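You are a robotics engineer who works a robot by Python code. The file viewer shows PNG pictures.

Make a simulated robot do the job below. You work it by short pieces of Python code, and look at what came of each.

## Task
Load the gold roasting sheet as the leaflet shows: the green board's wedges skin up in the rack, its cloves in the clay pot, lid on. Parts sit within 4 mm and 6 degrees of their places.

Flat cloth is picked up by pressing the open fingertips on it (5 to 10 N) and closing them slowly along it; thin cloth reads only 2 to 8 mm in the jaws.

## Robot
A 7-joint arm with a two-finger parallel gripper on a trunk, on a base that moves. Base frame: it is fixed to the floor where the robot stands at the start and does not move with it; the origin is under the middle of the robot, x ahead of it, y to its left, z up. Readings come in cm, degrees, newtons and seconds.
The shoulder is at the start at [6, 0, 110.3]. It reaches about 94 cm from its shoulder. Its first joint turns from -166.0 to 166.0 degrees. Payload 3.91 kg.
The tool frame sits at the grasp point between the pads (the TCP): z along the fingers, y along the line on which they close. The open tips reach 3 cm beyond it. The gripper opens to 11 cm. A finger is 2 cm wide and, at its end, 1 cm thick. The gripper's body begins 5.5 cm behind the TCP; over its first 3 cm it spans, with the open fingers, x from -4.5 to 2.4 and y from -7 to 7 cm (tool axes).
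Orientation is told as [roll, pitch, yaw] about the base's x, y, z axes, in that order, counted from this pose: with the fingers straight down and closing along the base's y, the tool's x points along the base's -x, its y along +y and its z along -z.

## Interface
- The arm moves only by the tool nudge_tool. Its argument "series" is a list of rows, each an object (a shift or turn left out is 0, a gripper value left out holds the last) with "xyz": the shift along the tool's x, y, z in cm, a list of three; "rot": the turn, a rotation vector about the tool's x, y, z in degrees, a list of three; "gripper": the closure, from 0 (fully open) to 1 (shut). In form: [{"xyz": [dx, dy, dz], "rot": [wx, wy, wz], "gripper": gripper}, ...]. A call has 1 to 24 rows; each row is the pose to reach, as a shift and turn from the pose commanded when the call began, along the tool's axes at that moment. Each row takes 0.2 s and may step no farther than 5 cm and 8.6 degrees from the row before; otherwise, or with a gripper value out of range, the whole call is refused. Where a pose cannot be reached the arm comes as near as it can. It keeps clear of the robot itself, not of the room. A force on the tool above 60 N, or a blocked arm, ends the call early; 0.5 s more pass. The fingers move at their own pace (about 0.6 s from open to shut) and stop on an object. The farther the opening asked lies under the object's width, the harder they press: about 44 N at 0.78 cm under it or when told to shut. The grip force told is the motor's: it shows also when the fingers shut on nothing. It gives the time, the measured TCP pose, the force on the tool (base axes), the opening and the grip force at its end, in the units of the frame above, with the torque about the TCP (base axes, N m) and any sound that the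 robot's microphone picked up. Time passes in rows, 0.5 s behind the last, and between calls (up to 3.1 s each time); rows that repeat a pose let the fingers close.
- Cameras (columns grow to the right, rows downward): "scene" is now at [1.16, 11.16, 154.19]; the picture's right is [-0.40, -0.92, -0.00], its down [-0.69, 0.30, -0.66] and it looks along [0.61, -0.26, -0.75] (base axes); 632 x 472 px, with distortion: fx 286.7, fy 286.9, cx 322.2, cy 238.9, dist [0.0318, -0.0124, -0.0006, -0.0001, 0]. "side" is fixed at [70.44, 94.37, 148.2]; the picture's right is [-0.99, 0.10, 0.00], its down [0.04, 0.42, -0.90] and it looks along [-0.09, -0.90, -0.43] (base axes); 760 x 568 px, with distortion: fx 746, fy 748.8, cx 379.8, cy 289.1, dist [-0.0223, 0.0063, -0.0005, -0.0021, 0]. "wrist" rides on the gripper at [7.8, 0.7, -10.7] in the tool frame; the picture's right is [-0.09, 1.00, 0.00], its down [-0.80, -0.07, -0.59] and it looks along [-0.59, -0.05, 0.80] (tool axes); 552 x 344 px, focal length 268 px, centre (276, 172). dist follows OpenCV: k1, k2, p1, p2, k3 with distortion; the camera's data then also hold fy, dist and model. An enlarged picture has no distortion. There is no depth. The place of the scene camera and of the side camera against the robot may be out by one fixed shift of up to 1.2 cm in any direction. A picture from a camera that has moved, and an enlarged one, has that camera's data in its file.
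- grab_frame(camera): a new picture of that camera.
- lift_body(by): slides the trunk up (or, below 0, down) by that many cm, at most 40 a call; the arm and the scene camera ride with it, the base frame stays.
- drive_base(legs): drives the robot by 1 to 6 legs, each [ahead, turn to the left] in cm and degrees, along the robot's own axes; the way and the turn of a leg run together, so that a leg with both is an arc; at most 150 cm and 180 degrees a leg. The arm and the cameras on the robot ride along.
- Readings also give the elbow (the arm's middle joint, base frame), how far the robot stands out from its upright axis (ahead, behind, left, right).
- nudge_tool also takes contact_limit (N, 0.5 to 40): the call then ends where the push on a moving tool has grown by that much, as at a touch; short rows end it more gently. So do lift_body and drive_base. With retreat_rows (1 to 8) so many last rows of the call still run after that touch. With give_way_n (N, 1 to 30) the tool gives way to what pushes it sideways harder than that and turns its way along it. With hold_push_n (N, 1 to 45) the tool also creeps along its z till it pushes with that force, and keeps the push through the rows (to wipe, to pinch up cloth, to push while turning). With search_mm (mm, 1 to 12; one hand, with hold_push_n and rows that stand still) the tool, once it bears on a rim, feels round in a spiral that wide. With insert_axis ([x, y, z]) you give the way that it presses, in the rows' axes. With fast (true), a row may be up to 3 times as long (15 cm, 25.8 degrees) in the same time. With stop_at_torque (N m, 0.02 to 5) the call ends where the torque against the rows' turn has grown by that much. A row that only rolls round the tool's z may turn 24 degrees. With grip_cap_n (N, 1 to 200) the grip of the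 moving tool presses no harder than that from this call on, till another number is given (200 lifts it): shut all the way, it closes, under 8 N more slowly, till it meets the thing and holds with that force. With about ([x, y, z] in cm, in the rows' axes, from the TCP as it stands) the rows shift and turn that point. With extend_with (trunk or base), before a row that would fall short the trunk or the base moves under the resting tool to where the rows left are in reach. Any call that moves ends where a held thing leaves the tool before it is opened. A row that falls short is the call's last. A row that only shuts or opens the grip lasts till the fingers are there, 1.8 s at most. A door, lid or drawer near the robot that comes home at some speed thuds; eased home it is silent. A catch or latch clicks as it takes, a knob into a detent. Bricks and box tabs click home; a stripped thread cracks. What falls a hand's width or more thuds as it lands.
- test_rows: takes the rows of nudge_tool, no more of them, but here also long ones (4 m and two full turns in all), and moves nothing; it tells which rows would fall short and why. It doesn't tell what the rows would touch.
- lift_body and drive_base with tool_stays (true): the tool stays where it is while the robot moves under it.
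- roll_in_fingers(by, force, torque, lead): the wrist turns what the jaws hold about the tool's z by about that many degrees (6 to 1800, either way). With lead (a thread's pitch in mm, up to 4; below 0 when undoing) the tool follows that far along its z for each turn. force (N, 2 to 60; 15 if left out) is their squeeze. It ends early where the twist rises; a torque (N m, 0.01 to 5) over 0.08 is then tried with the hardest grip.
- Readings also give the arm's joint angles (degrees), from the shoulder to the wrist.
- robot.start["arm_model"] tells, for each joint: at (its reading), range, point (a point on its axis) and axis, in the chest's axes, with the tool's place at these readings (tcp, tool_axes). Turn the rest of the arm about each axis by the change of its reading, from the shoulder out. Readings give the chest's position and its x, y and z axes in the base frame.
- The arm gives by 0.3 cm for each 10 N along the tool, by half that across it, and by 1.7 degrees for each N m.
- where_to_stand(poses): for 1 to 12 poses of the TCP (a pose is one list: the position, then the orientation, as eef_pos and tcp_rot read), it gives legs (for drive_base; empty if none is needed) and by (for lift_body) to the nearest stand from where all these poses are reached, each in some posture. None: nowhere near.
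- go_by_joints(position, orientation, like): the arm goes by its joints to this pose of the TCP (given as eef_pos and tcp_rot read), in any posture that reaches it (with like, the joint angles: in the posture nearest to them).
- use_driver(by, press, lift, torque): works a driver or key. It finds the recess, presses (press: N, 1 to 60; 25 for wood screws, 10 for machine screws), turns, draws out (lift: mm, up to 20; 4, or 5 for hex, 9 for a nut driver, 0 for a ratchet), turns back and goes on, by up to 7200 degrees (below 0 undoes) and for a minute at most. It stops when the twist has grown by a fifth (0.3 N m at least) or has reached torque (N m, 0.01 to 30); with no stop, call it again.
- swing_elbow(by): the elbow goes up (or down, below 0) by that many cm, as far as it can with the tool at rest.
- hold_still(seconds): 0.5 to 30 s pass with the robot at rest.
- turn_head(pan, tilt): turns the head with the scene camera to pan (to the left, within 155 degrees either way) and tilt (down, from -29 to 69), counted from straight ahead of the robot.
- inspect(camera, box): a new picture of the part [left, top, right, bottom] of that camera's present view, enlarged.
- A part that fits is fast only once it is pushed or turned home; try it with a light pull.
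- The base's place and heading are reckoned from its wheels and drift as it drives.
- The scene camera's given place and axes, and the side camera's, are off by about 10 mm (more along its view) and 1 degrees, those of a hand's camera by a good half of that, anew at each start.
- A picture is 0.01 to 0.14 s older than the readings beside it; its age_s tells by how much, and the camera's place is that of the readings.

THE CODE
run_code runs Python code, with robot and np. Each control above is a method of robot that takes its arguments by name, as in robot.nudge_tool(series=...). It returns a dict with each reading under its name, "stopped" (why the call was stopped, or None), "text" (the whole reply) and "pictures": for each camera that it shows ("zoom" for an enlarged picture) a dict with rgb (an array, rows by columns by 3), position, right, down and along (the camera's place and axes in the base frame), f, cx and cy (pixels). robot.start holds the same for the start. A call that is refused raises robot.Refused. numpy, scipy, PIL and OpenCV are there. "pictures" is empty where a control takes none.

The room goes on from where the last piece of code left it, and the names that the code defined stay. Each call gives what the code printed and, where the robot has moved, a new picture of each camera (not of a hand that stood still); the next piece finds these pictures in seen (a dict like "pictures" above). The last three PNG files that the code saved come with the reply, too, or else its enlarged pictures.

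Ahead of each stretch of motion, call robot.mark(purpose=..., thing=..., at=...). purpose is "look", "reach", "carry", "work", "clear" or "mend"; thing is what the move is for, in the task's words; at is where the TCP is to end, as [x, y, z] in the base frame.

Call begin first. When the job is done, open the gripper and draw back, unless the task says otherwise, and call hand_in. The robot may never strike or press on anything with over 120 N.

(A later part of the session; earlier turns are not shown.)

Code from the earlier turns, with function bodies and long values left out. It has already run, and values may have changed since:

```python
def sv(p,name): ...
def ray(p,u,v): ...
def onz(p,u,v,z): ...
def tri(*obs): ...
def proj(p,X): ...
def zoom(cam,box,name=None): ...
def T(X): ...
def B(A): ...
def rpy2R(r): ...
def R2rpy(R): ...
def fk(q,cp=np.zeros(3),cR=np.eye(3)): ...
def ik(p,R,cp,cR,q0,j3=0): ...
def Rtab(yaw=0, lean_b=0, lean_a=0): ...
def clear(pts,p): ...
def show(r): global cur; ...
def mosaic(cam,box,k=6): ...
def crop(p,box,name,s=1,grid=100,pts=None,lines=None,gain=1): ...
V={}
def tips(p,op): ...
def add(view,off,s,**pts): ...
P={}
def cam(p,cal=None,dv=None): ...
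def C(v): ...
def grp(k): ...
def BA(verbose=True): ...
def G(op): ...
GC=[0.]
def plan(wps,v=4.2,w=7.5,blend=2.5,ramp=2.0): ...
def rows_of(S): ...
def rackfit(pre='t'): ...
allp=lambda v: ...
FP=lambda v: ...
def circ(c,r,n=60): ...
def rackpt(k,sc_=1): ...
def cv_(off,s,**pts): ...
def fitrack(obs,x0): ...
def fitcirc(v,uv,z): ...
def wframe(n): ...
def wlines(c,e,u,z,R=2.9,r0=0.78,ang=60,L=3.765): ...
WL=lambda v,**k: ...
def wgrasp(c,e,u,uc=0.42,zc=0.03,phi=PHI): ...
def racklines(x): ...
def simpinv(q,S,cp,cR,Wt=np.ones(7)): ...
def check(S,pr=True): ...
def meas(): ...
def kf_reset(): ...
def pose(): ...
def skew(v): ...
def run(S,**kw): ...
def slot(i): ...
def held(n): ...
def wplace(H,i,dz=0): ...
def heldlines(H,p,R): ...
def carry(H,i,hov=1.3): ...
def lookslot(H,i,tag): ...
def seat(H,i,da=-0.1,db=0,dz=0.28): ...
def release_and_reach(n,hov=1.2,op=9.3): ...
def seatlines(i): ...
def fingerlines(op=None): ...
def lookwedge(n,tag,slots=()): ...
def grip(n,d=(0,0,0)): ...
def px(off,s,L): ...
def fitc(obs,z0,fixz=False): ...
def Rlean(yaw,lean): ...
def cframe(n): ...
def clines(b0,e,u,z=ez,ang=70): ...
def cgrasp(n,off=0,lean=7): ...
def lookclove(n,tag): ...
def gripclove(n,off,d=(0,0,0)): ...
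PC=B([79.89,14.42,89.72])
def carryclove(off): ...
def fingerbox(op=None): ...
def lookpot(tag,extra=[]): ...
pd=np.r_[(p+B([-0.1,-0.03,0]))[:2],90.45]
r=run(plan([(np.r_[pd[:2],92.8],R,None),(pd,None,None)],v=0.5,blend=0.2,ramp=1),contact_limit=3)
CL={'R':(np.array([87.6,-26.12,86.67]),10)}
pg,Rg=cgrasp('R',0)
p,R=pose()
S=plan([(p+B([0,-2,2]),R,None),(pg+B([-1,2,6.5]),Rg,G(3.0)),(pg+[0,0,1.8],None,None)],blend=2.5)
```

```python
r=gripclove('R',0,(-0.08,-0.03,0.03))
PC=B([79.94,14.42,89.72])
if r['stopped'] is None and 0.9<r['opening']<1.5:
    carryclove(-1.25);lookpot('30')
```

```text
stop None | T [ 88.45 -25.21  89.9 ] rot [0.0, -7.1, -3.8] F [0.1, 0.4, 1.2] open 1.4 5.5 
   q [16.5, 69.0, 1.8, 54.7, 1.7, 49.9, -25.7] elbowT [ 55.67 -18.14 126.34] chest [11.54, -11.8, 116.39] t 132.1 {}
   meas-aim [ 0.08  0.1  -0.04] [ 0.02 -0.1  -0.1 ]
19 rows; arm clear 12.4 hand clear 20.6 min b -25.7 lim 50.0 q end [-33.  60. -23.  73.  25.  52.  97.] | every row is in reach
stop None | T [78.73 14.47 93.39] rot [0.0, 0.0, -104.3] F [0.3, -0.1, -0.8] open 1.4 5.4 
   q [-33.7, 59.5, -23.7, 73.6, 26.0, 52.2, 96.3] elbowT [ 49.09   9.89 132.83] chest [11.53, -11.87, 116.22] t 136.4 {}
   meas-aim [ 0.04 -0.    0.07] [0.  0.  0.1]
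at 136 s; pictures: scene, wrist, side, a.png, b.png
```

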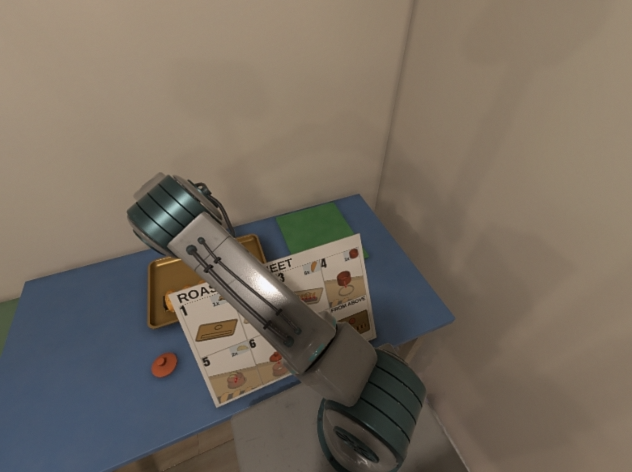

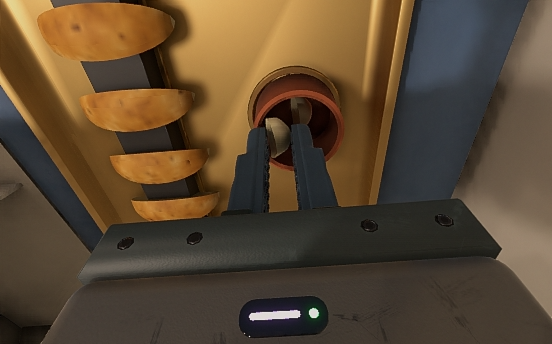

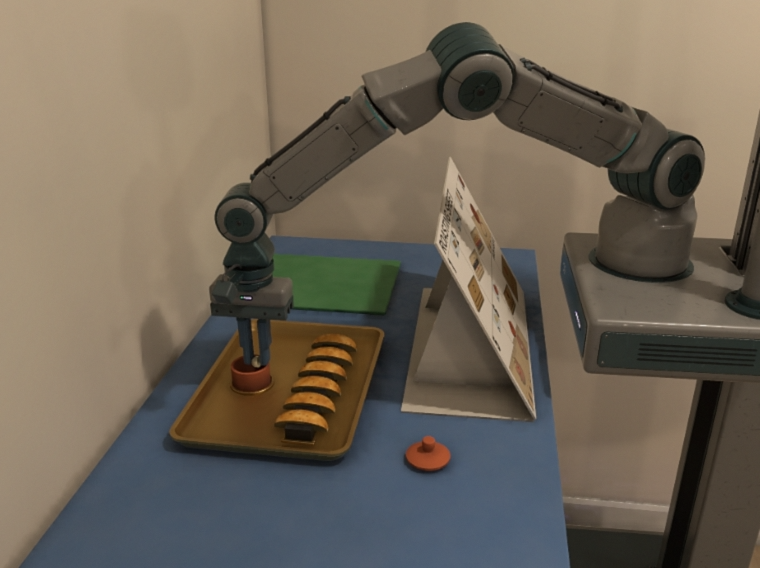

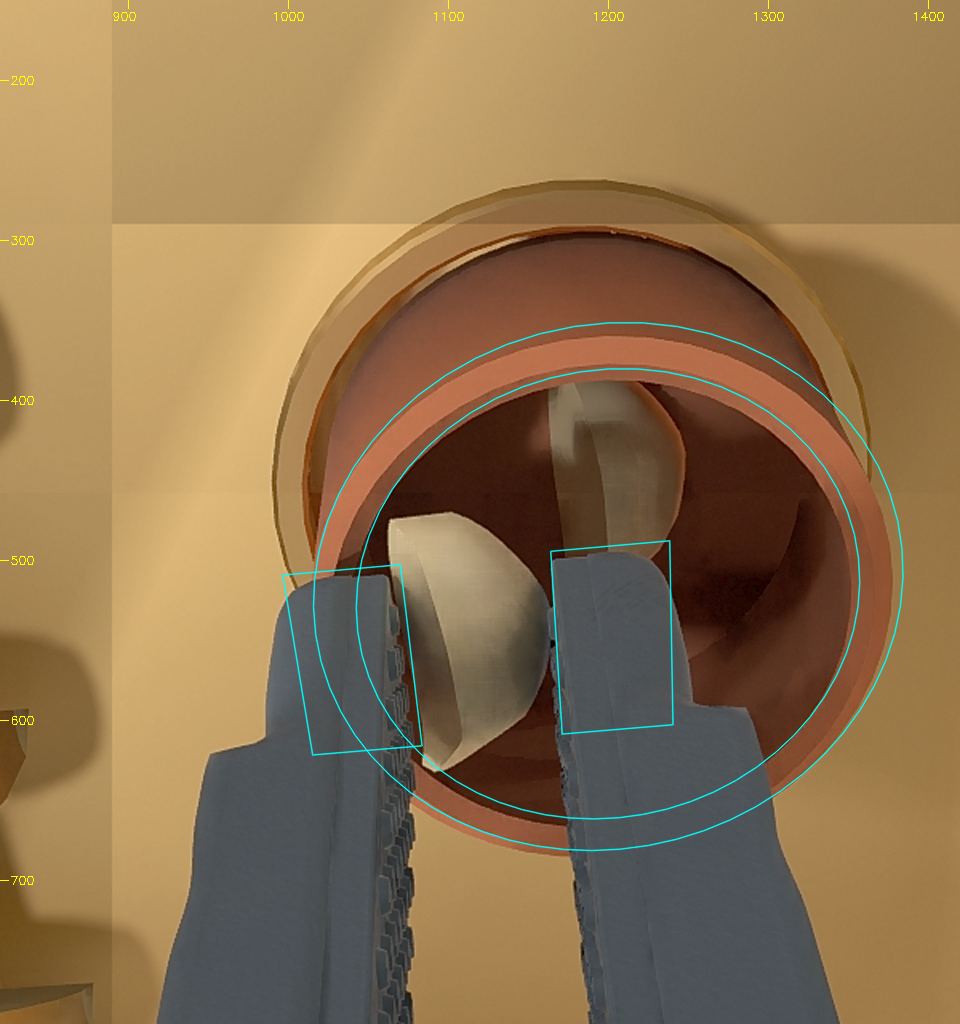

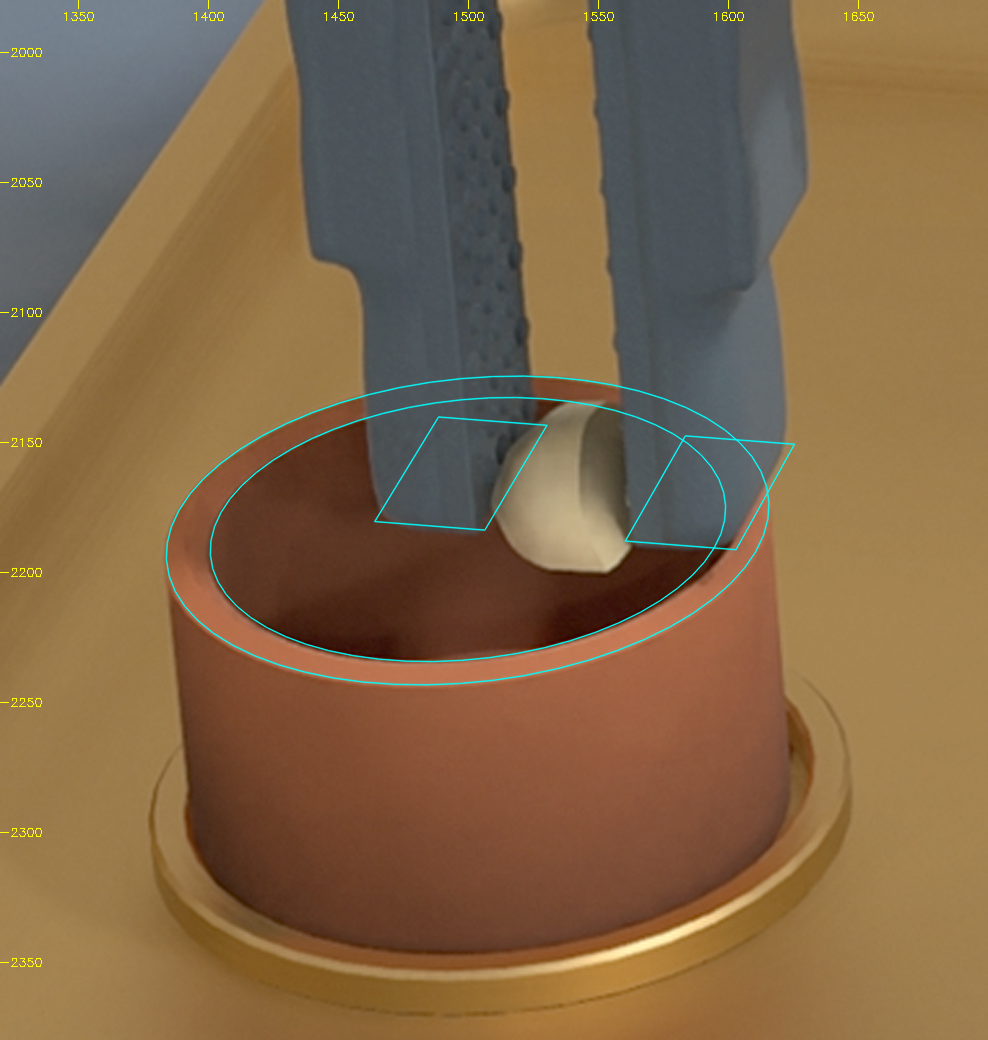

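```python
p,R=pose();pd=p+B([0.25,0.05,-0.42])
GC[0]=1.0
S=plan([(pd,R,None)],v=0.4,ramp=1)
run(S)
p,R=pose();robot.mark(purpose='clear',thing='clove',at=list(p+[0,0,3]))
GC[0]=G(4)
run([(p,R,G(4))]+plan([(p+B([0,0,3]),R,None)],v=2.5,ramp=1))
lookpot('31')
crop(V['w15l'],[1900,880,2208,1320],'c.png',2,50,gain=1.5)
```

```text
stop None | T [78.98 14.58 92.94] rot [0.0, 0.0, -104.3] F [-1.1, -0.7, -0.2] open 1.4 5.4 
   q [-33.5, 60.3, -23.6, 72.6, 26.1, 52.3, 96.4] elbowT [ 49.5    9.83 132.25] chest [11.56, -11.85, 116.22] t 137.4 {}
   meas-aim [0.03 0.06 0.01] [-0.02 -0.01  0.1 ]
stop None | T [78.94 14.49 95.86] rot [0.0, 0.0, -104.3] F [-0.5, 0.5, -0.4] open 4.0 0.1 
   q [-33.9, 57.6, -24.3, 72.8, 25.2, 54.8, 96.8] elbowT [ 48.67   9.6  133.62] chest [11.54, -11.85, 116.22] t 138.9 {}
   meas-aim [-0.02 -0.05 -0.07] [-0.02 -0.01  0.09]
at 139 s; pictures: scene, wrist, side, a.png, b.png, c.png
```

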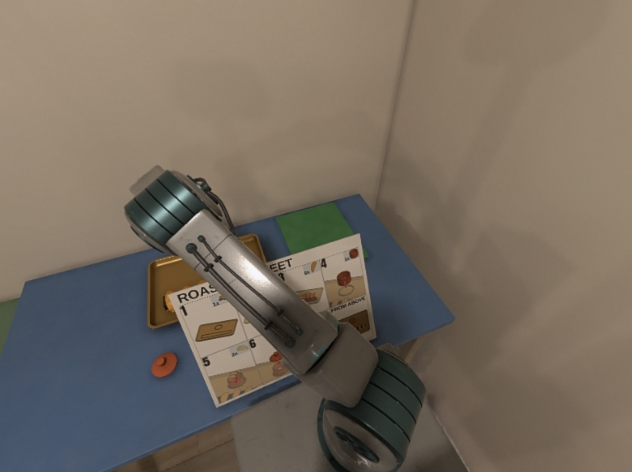

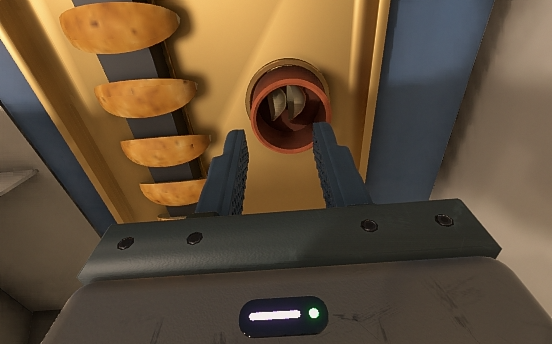

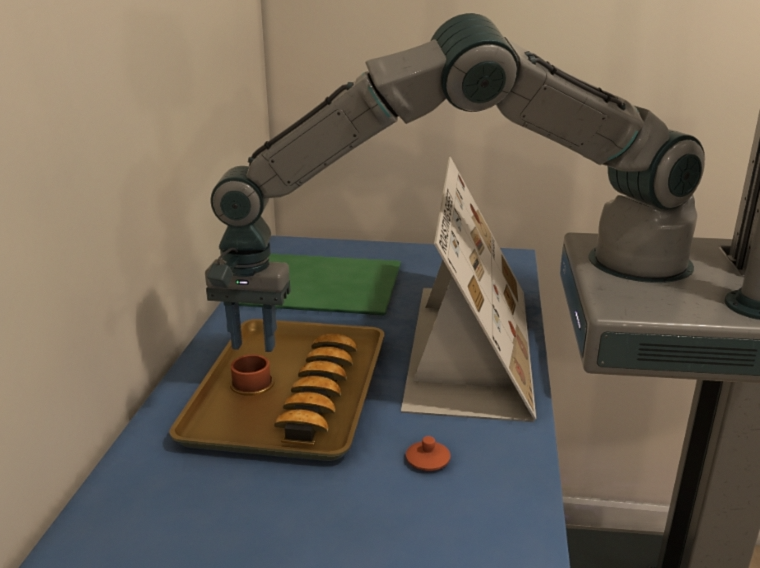

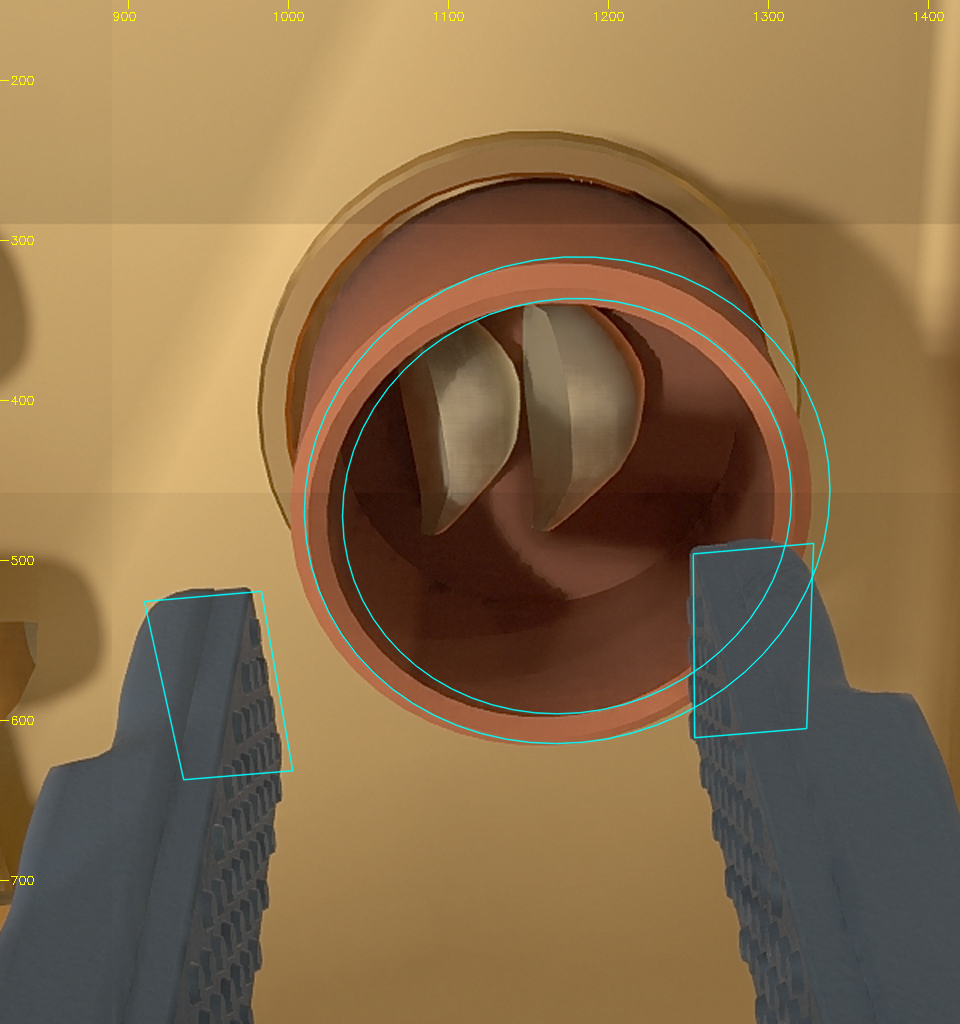

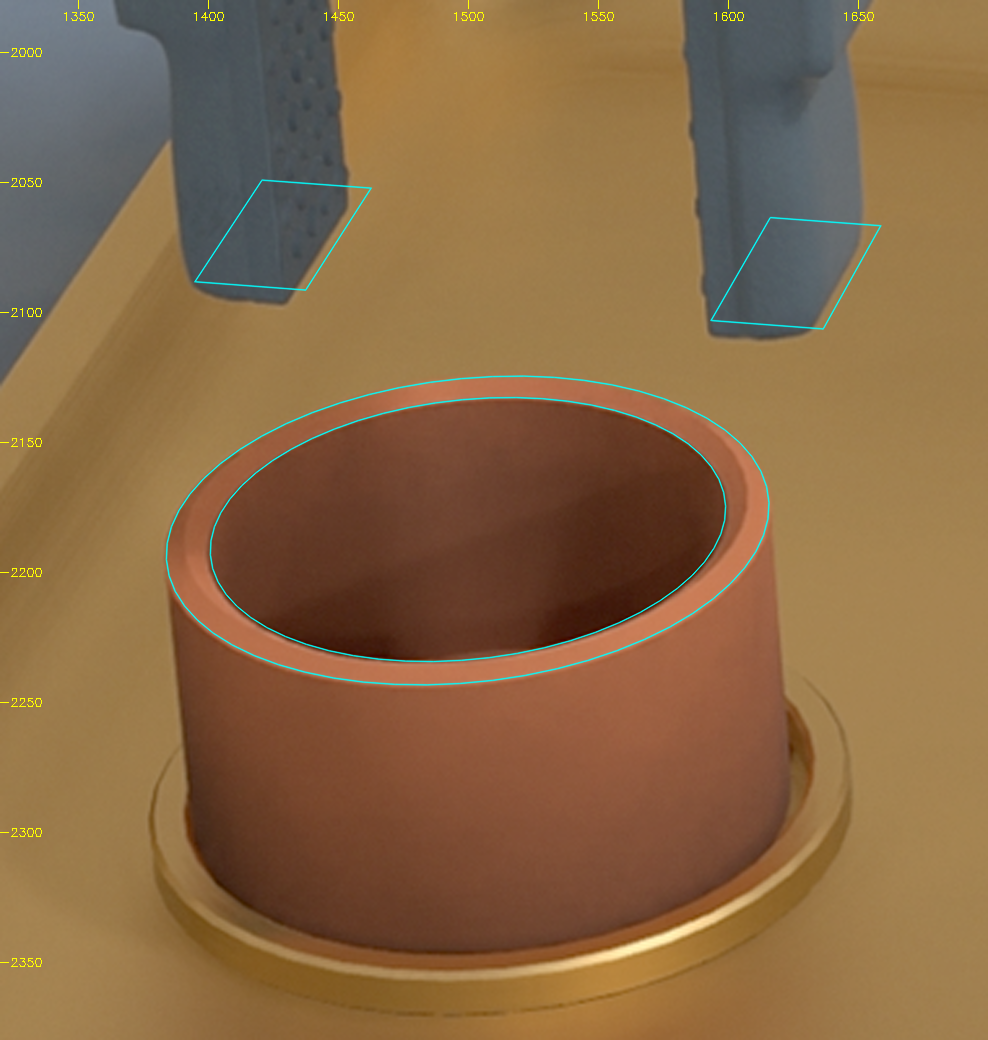

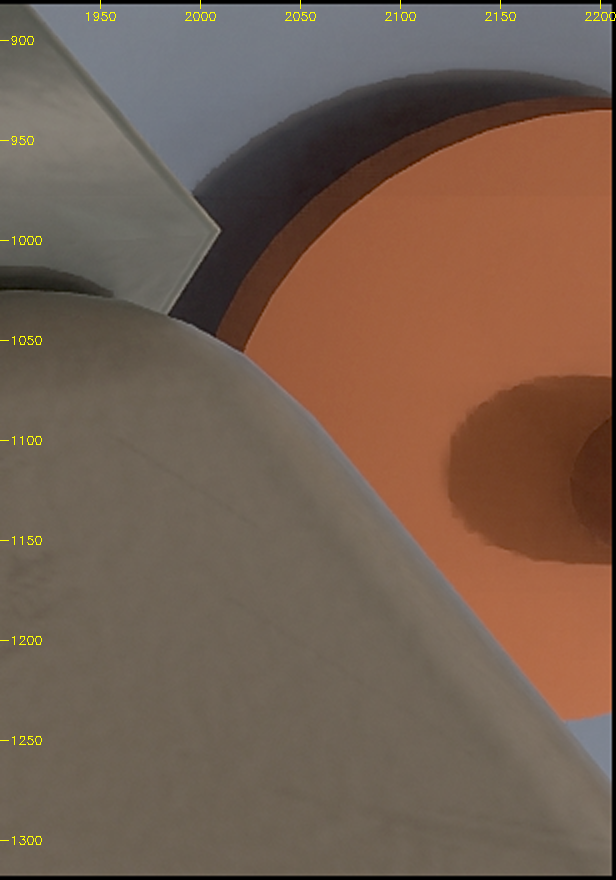

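```python
LD,rl=fitc({'s1':px((2420,2570),2.5,[(791-750,380),(1457-750,400),(1140-750,599),(900-750,535),(1350-750,550),(1000-750,581)]),'w17l':px((1720,480),2.4,[(175,470),(300,355),(500,266),(800,213),(920,235)]),'w15l':px((1900,880),2,[(245,350),(340,215),(480,132),(605,110)])},86.8)
print('knob',T(P['knob']))
L=[circ(LD,rl),circ([LD[0],LD[1],89.05],0.88),circ([LD[0],LD[1],88.1],0.88),circ([LD[0],LD[1],87.5],0.72),circ([LD[0],LD[1],85.95],2.3)]
crop(V['w17l'],[1720,480,2208,800],'a.png',2,50,gain=1.8,lines=[proj(C('w17l'),l) for l in L])
crop(V['s1'],[2420,2570,2720,2870],'b.png',2.5,50,lines=[proj(C('s1'),l) for l in L])
p,R=pose()
for yaw,lean in((-90,0),(-90,12),(-90,18),(-110,15),(-70,15)):
    Rg=Rlean(yaw,lean);pg=np.r_[LD[:2],88.6]-Rg[:,2]*2.35
    S=plan([(p+B([-3,5,1.5]),None,None),(B([62,31,98]),Rg,None),(pg+B([1,0.5,6]),None,None),(pg,None,None)],blend=3);print(yaw,lean,end=' ');check(S)
```

```text
circle [51.68 28.79 86.8 ] r 2.95 res 0.07
knob [51.58 28.82 89.13]
-90 0 12 rows; arm clear 9.1 hand clear 8.2 min b -8.7 lim 39.0 q end [-65.  47. -21. 108.  30.  31. 115.] | every row is in reach
-90 12 12 rows; arm clear 13.3 hand clear 9.8 min b -8.7 lim 45.0 q end [-72.  52. -28.  99.  21.  44. 126.] | every row is in reach
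-90 18 12 rows; arm clear 14.1 hand clear 10.4 min b -8.7 lim 42.0 q end [-74.  56. -30.  95.  18.  50. 130.] | every row is in reach
-110 15 12 rows; arm clear 13.5 hand clear 10.7 min b -8.7 lim 29.0 q end [-72.  55. -31.  95.  26.  52. 142.] | every row is in reach
-70 15 12 rows; arm clear 14.0 hand clear 8.5 min b -8.7 lim 46.0 q end [-74.  52. -27. 101.  14.  41. 115.] | every row is in reach
at 139 s; pictures: scene, wrist, side, a.png, b.png
```

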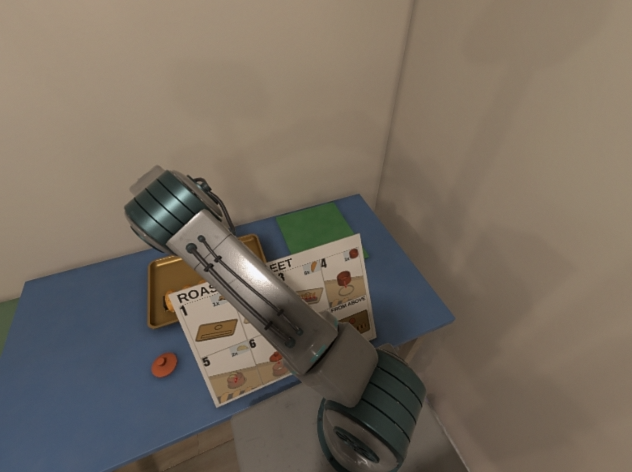

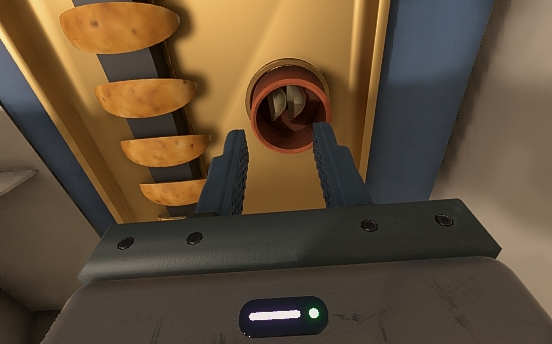

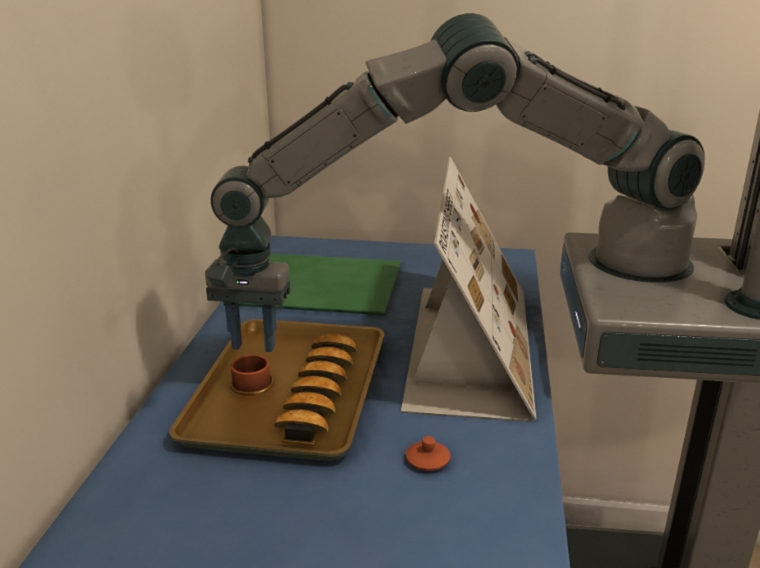

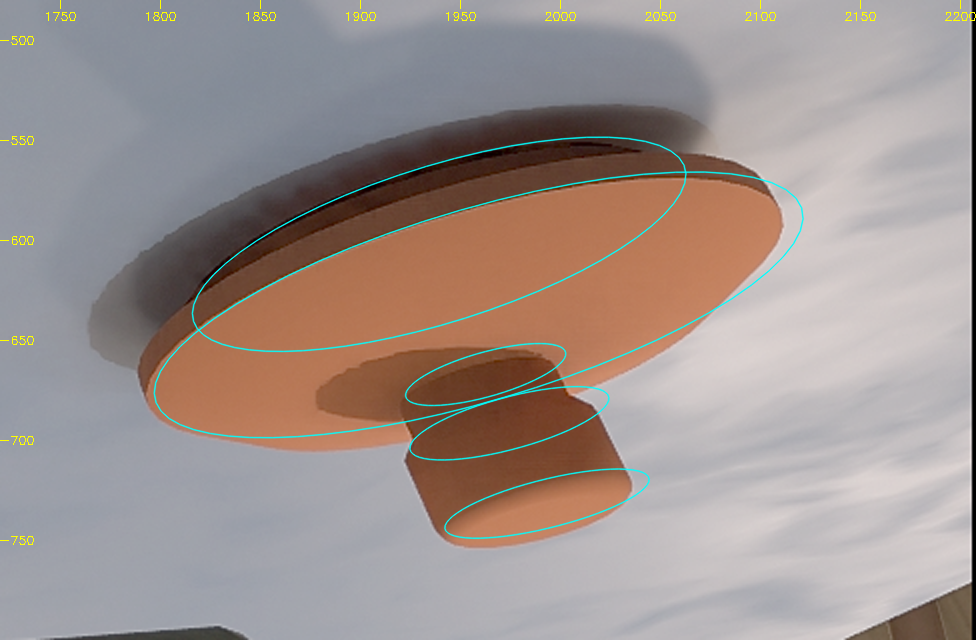

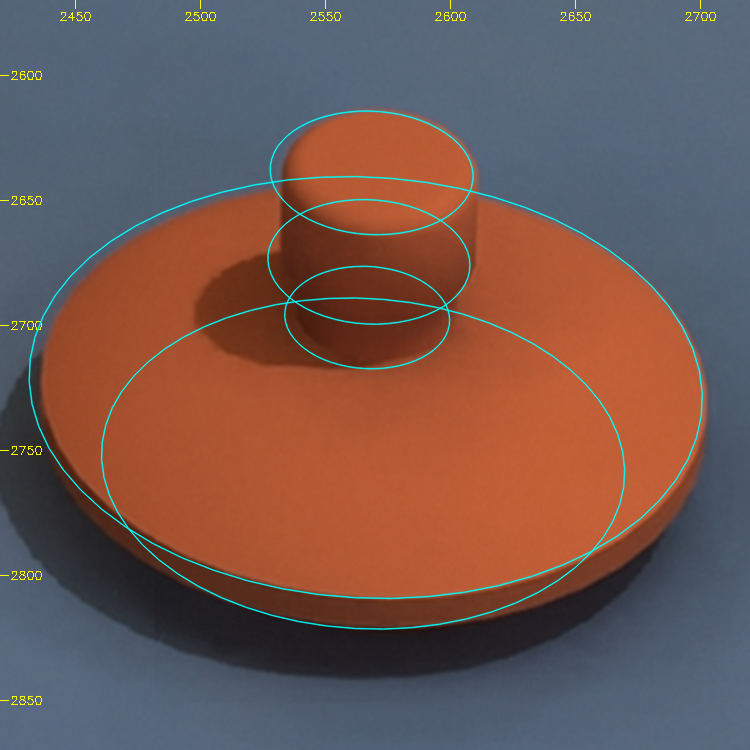

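```python
LD=B([51.6,28.82,86.8])
p,R=pose();Rg=Rlean(-90,12);pg=np.r_[LD[:2],88.6]-Rg[:,2]*2.35+B([-0.08,0,0])
S=plan([(p+B([-4,4,1.2]),None,None),(B([61,29,97.5]),Rg,None),(pg+B([0.5,0.3,6]),None,None),(pg+[0,0,1.8],None,None)],blend=3,v=3.6)
if check(S):
    robot.mark(purpose='reach',thing='lid',at=list(pg));run(S)
    def lidlines(c): return [circ(c,2.9),circ(c+[0,0,2.25],0.86),circ(c+[0,0,-0.88],2.3)]
    V['w32']=mosaic('wrist',[200,30,360,200],4);V['s32']=mosaic('side',[365,385,491,479],6)
    L=lidlines(LD)+fingerbox()
    crop(V['w32'],[820,150,1420,790],'a.png',1.5,gain=1.3,lines=[proj(C('w32'),l) for l in L])
    crop(V['s32'],[2370,2450,2770,2870],'b.png',2.3,50,gain=1.3,lines=[proj(C('s32'),l) for l in L])
```

```text
13 rows; arm clear 13.4 hand clear 8.2 min b -8.7 lim 45.0 q end [-73.  50. -29. 100.  21.  46. 127.] | every row is in reach
stop None | T [51.62 29.44 92.5 ] rot [0.4, -12.1, -104.0] F [-0.2, 0.4, -0.8] open 4.0 0.0 
   q [-73.7, 50.9, -29.8, 99.9, 21.8, 45.4, 126.3] elbowT [ 29.98  21.41 137.73] chest [11.54, -11.84, 116.22] t 142.0 {}
   meas-aim [ 0.1   0.13 -0.2 ] [-0.1  -0.39 -0.22]
at 142 s; pictures: scene, wrist, side, a.png, b.png
```

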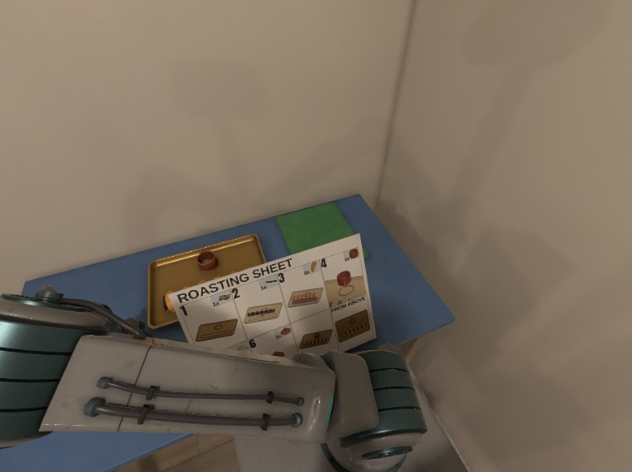

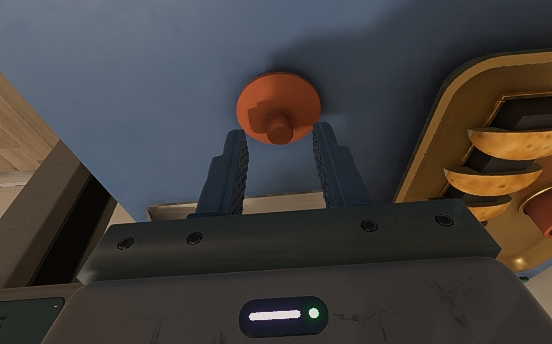

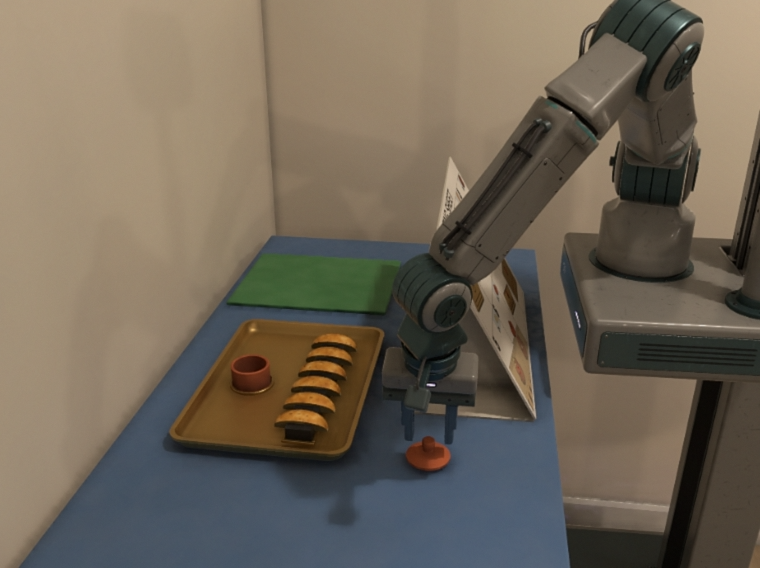

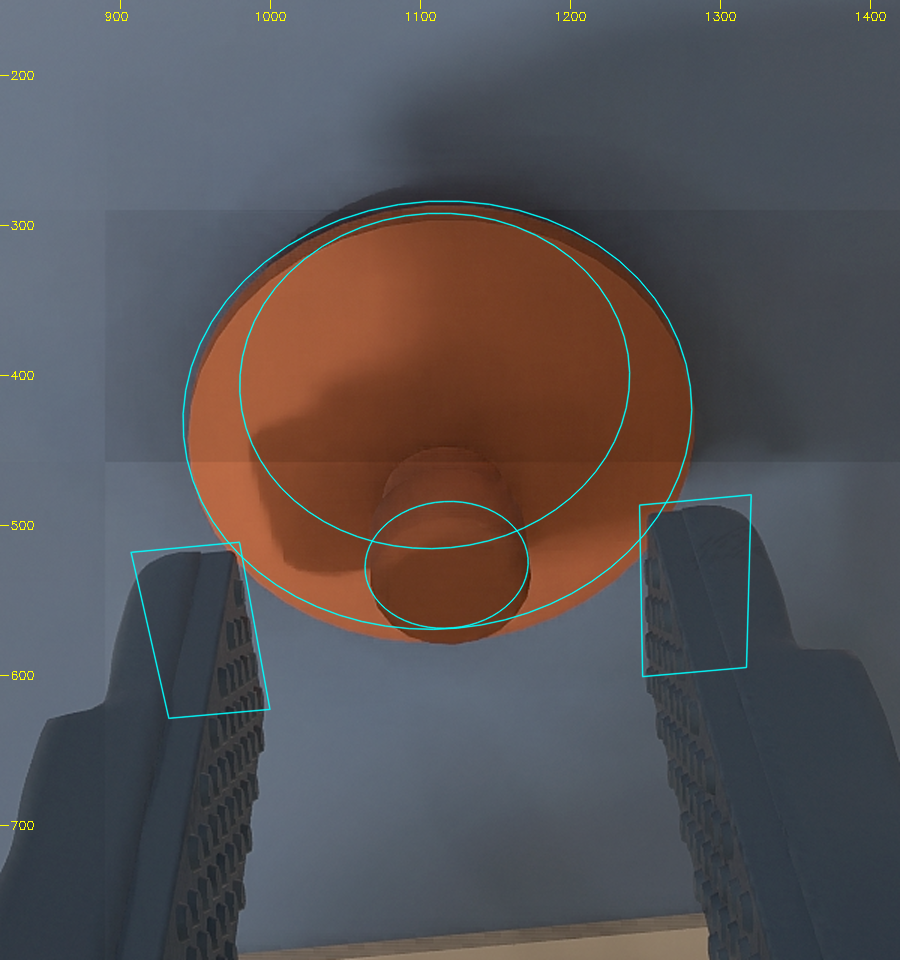

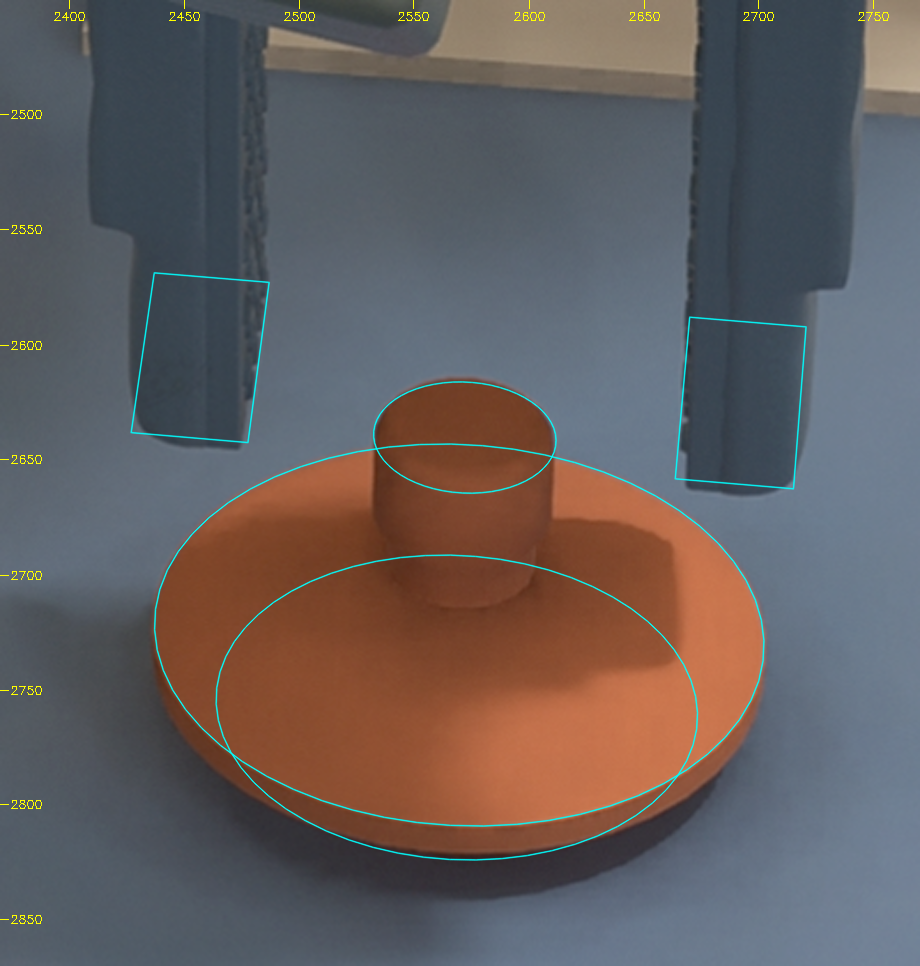

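```python
pg2=pg+B([0.06,-0.03,0.03])
S=plan([(pg2,Rg,None)],v=1.0,ramp=1.3);S+=[(pg2,Rg,1.0)]
r=run(S,grip_cap_n=25)
if r['stopped'] is None and 1.4<r['opening']<2.0:
    p,R=pose();lid_t=R.T@(LD-p);lid_t[1]=0;print(lid_t)
    Rp=Rg;pp=np.r_[PC[:2],89.72+0.3]-Rp@lid_t+B([-0.08,0,0])
    S=plan([(p+B([1,0,8.5]),R,None),(B([63,28.5,100]),Rp,None),(pp+[0,0,5.5],Rp,None),(pp+[0,0,1.1],None,None)],v=3.4,blend=2.2)
    if check(S):
        robot.mark(purpose='carry',thing='lid',at=list(pp));run(S)
        p,R=pose();print(T(p+R@lid_t));lookpot('33',lidlines(p+R@lid_t))
        crop(V['s33'],[1320,1980,1700,2380],'c.png',2.6,50,gain=1.8)
```

```text
stop None | T [51.63 29.43 90.92] rot [0.1, -11.8, -103.8] F [0.3, 0.4, 0.8] open 1.56 25.8 
   q [-72.8, 52.6, -28.7, 99.6, 22.6, 43.9, 125.6] elbowT [ 30.72  21.85 136.49] chest [11.54, -11.84, 116.22] t 144.7 {}
   meas-aim [ 0.05  0.15 -0.01] [ 0.2  -0.1  -0.08]
[0.36 0.   4.14]
16 rows; arm clear 13.0 hand clear 7.8 min b -8.6 lim 46.0 q end [-39.  64. -31.  64.  19.  63. 104.] | every row is in reach
stop None | T [79.72 14.83 95.21] rot [0.0, -11.8, -103.8] F [-0.7, 0.0, -0.2] open 1.55 26.5 
   q [-38.7, 63.8, -30.5, 64.4, 18.5, 62.0, 104.5] elbowT [ 48.41  12.76 130.41] chest [11.56, -11.85, 116.22] t 148.3 {}
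   meas-aim [-0.14 -0.1  -0.04] [ 0.2 -0.  -0.1]
[79.81 14.38 91.11]
at 148 s; pictures: scene, wrist, side, a.png, b.png, c.png
```

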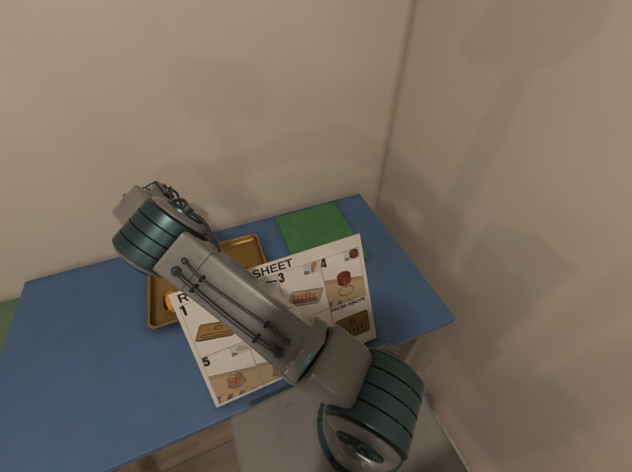

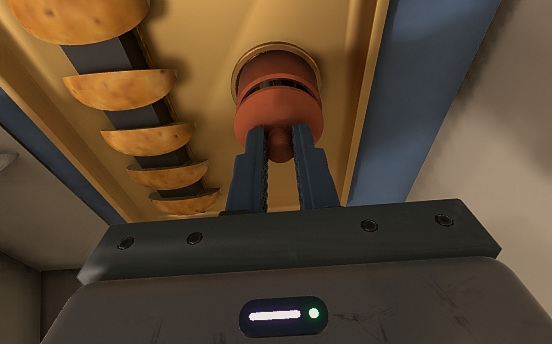

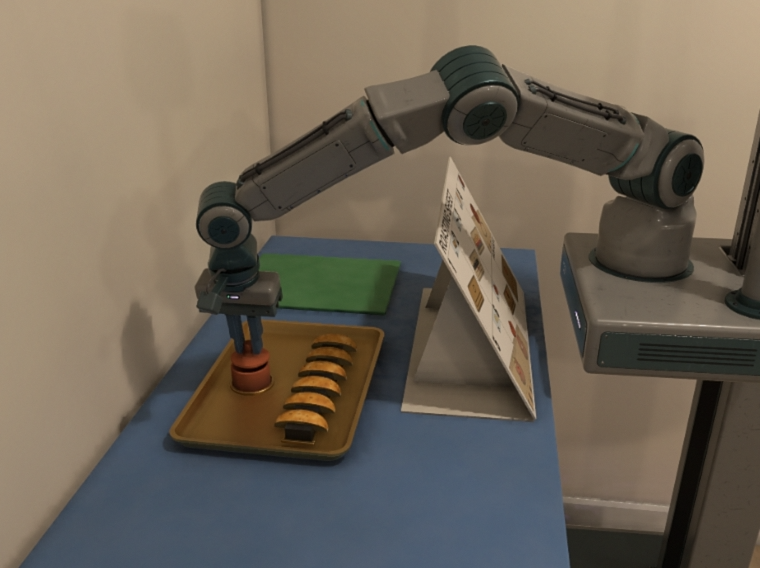

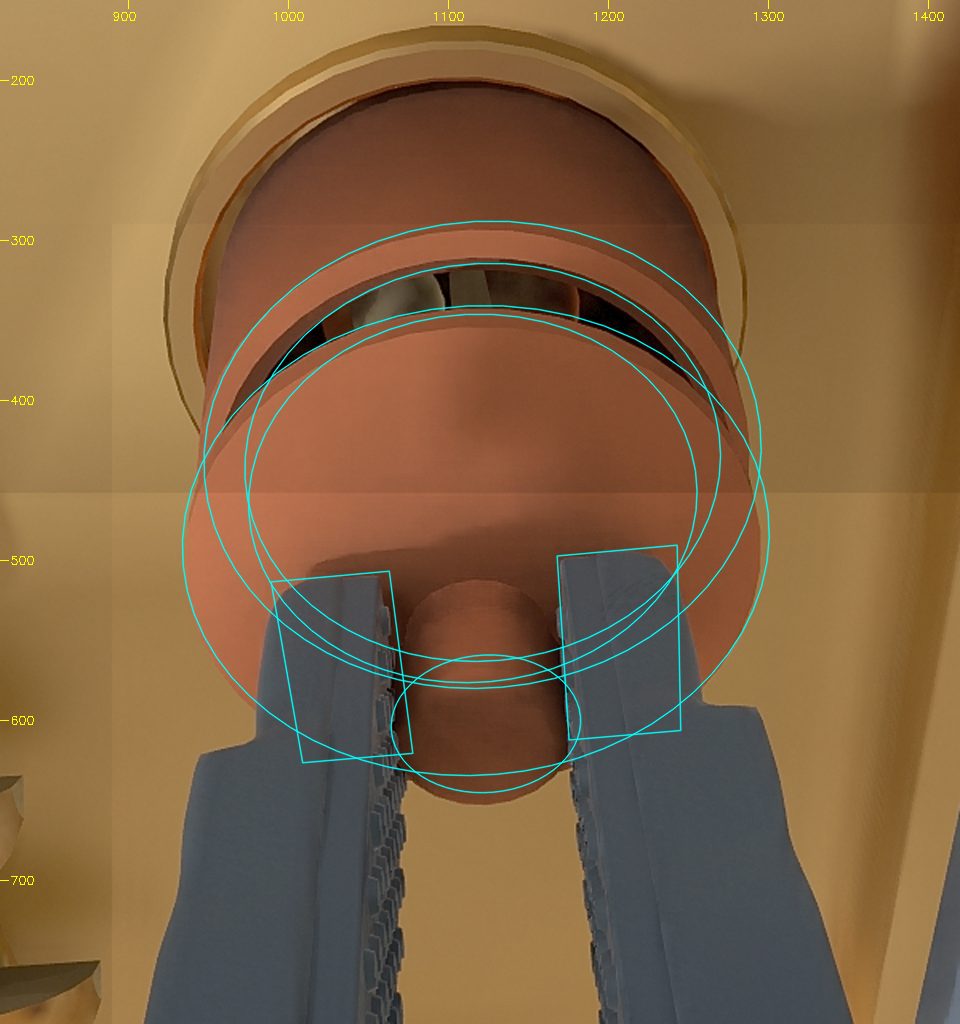

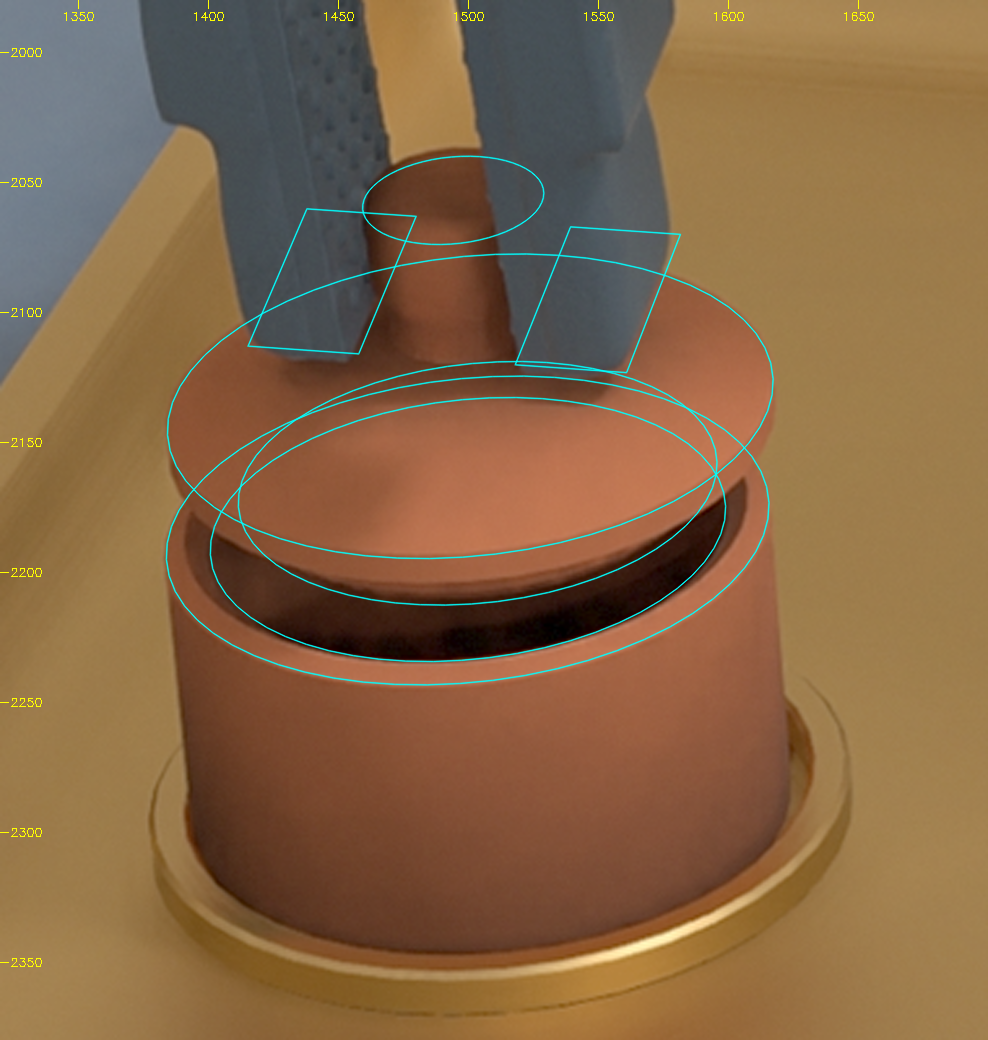

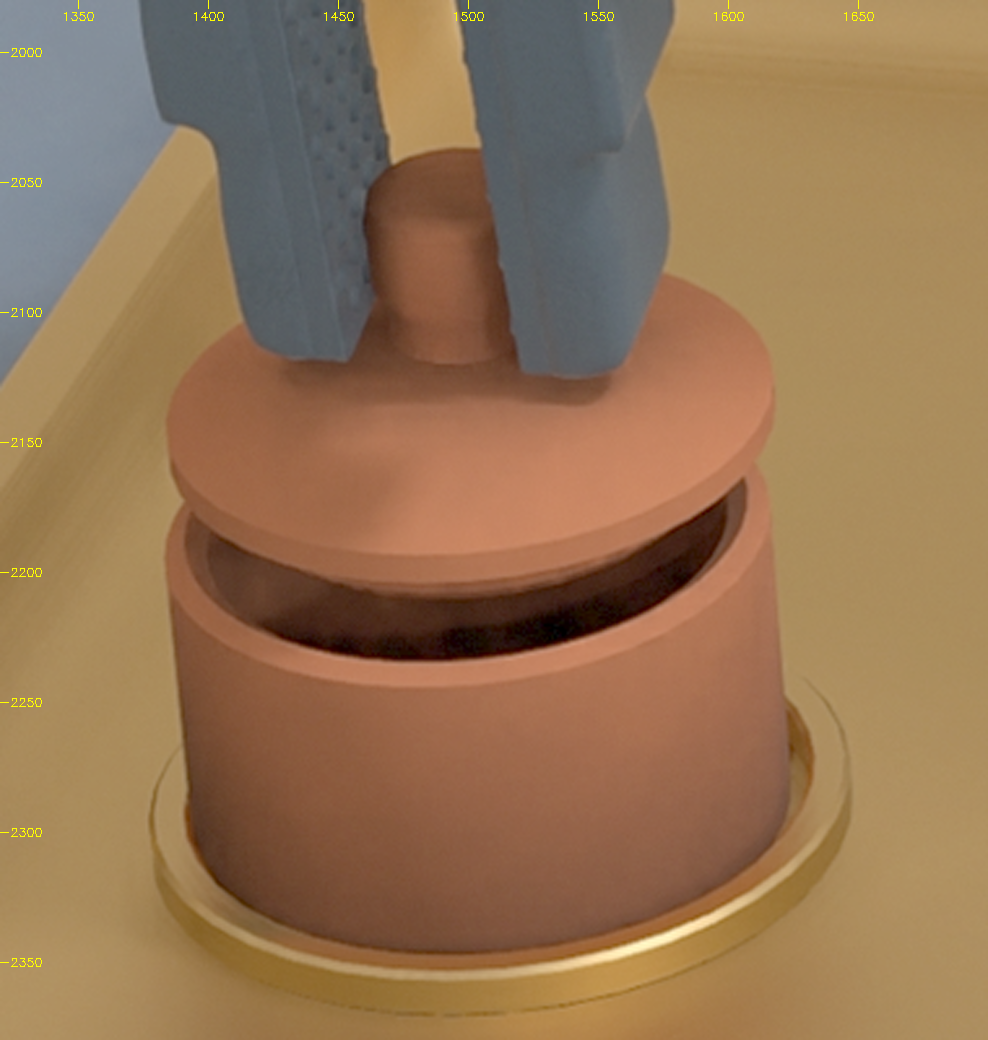

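```python
p,R=pose()
r=run(plan([(p+B([0.11,0.1,-0.35]),R,None),(p+B([0.11,0.1,-1.4]),None,None)],v=0.3,blend=0.1,ramp=1),contact_limit=14)
print(r['text'])
V['s34']=mosaic('side',[190,305,316,399],6);V['w34']=mosaic('wrist',[200,30,360,200],4)
crop(V['s34'],[1320,1980,1700,2380],'a.png',2.6,50,gain=1.8);crop(V['w34'],[820,150,1420,790],'b.png',1.4,gain=1.5)
```

```text
stop None | T [79.86 15.04 94.13] rot [0.1, -11.8, -103.8] F [0.2, 0.6, 6.9] open 1.55 26.4 
   q [-38.5, 65.2, -30.2, 63.4, 18.7, 61.6, 104.9] elbowT [ 49.04  12.53 129.21] chest [11.5, -11.84, 116.23] t 149.8 {}
   meas-aim [-0.07  0.05  0.3 ] [ 0.16 -0.1  -0.04]
clock: 149.8
eef_pos: [81.15, -4.3, 94.13]
tcp_rot: [0.1, -11.8, -103.8]
wrist_force: [0.2, 0.6, 6.9]
wrist_torque: [-0.02, 0.09, -0.02]
opening: 1.55
gripper_force: 26.4
joint angles: [-38.5, 65.2, -30.2, 63.4, 18.7, 61.6, 104.9]
elbow: [50.61, 0.56, 129.21]
joints allow a turn about the tool's z of: [80.0, -310.0]
trunk travel left (down, up): [-60.8, 0.2]
robot x, y, heading: [11.84, -11.91, -12.4]
stands out: [72.0, 25.3, 35.2, 25.8]
chest position: [11.5, -11.84, 116.23]
chest axes: [[0.9761, -0.2172, 0.0003], [0.2172, 0.9761, -0.0002], [-0.0002, 0.0002, 1.0]]
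head pan, tilt: [-23.5, 48.7]
at 150 s; pictures: scene, wrist, side, a.png, b.png
```

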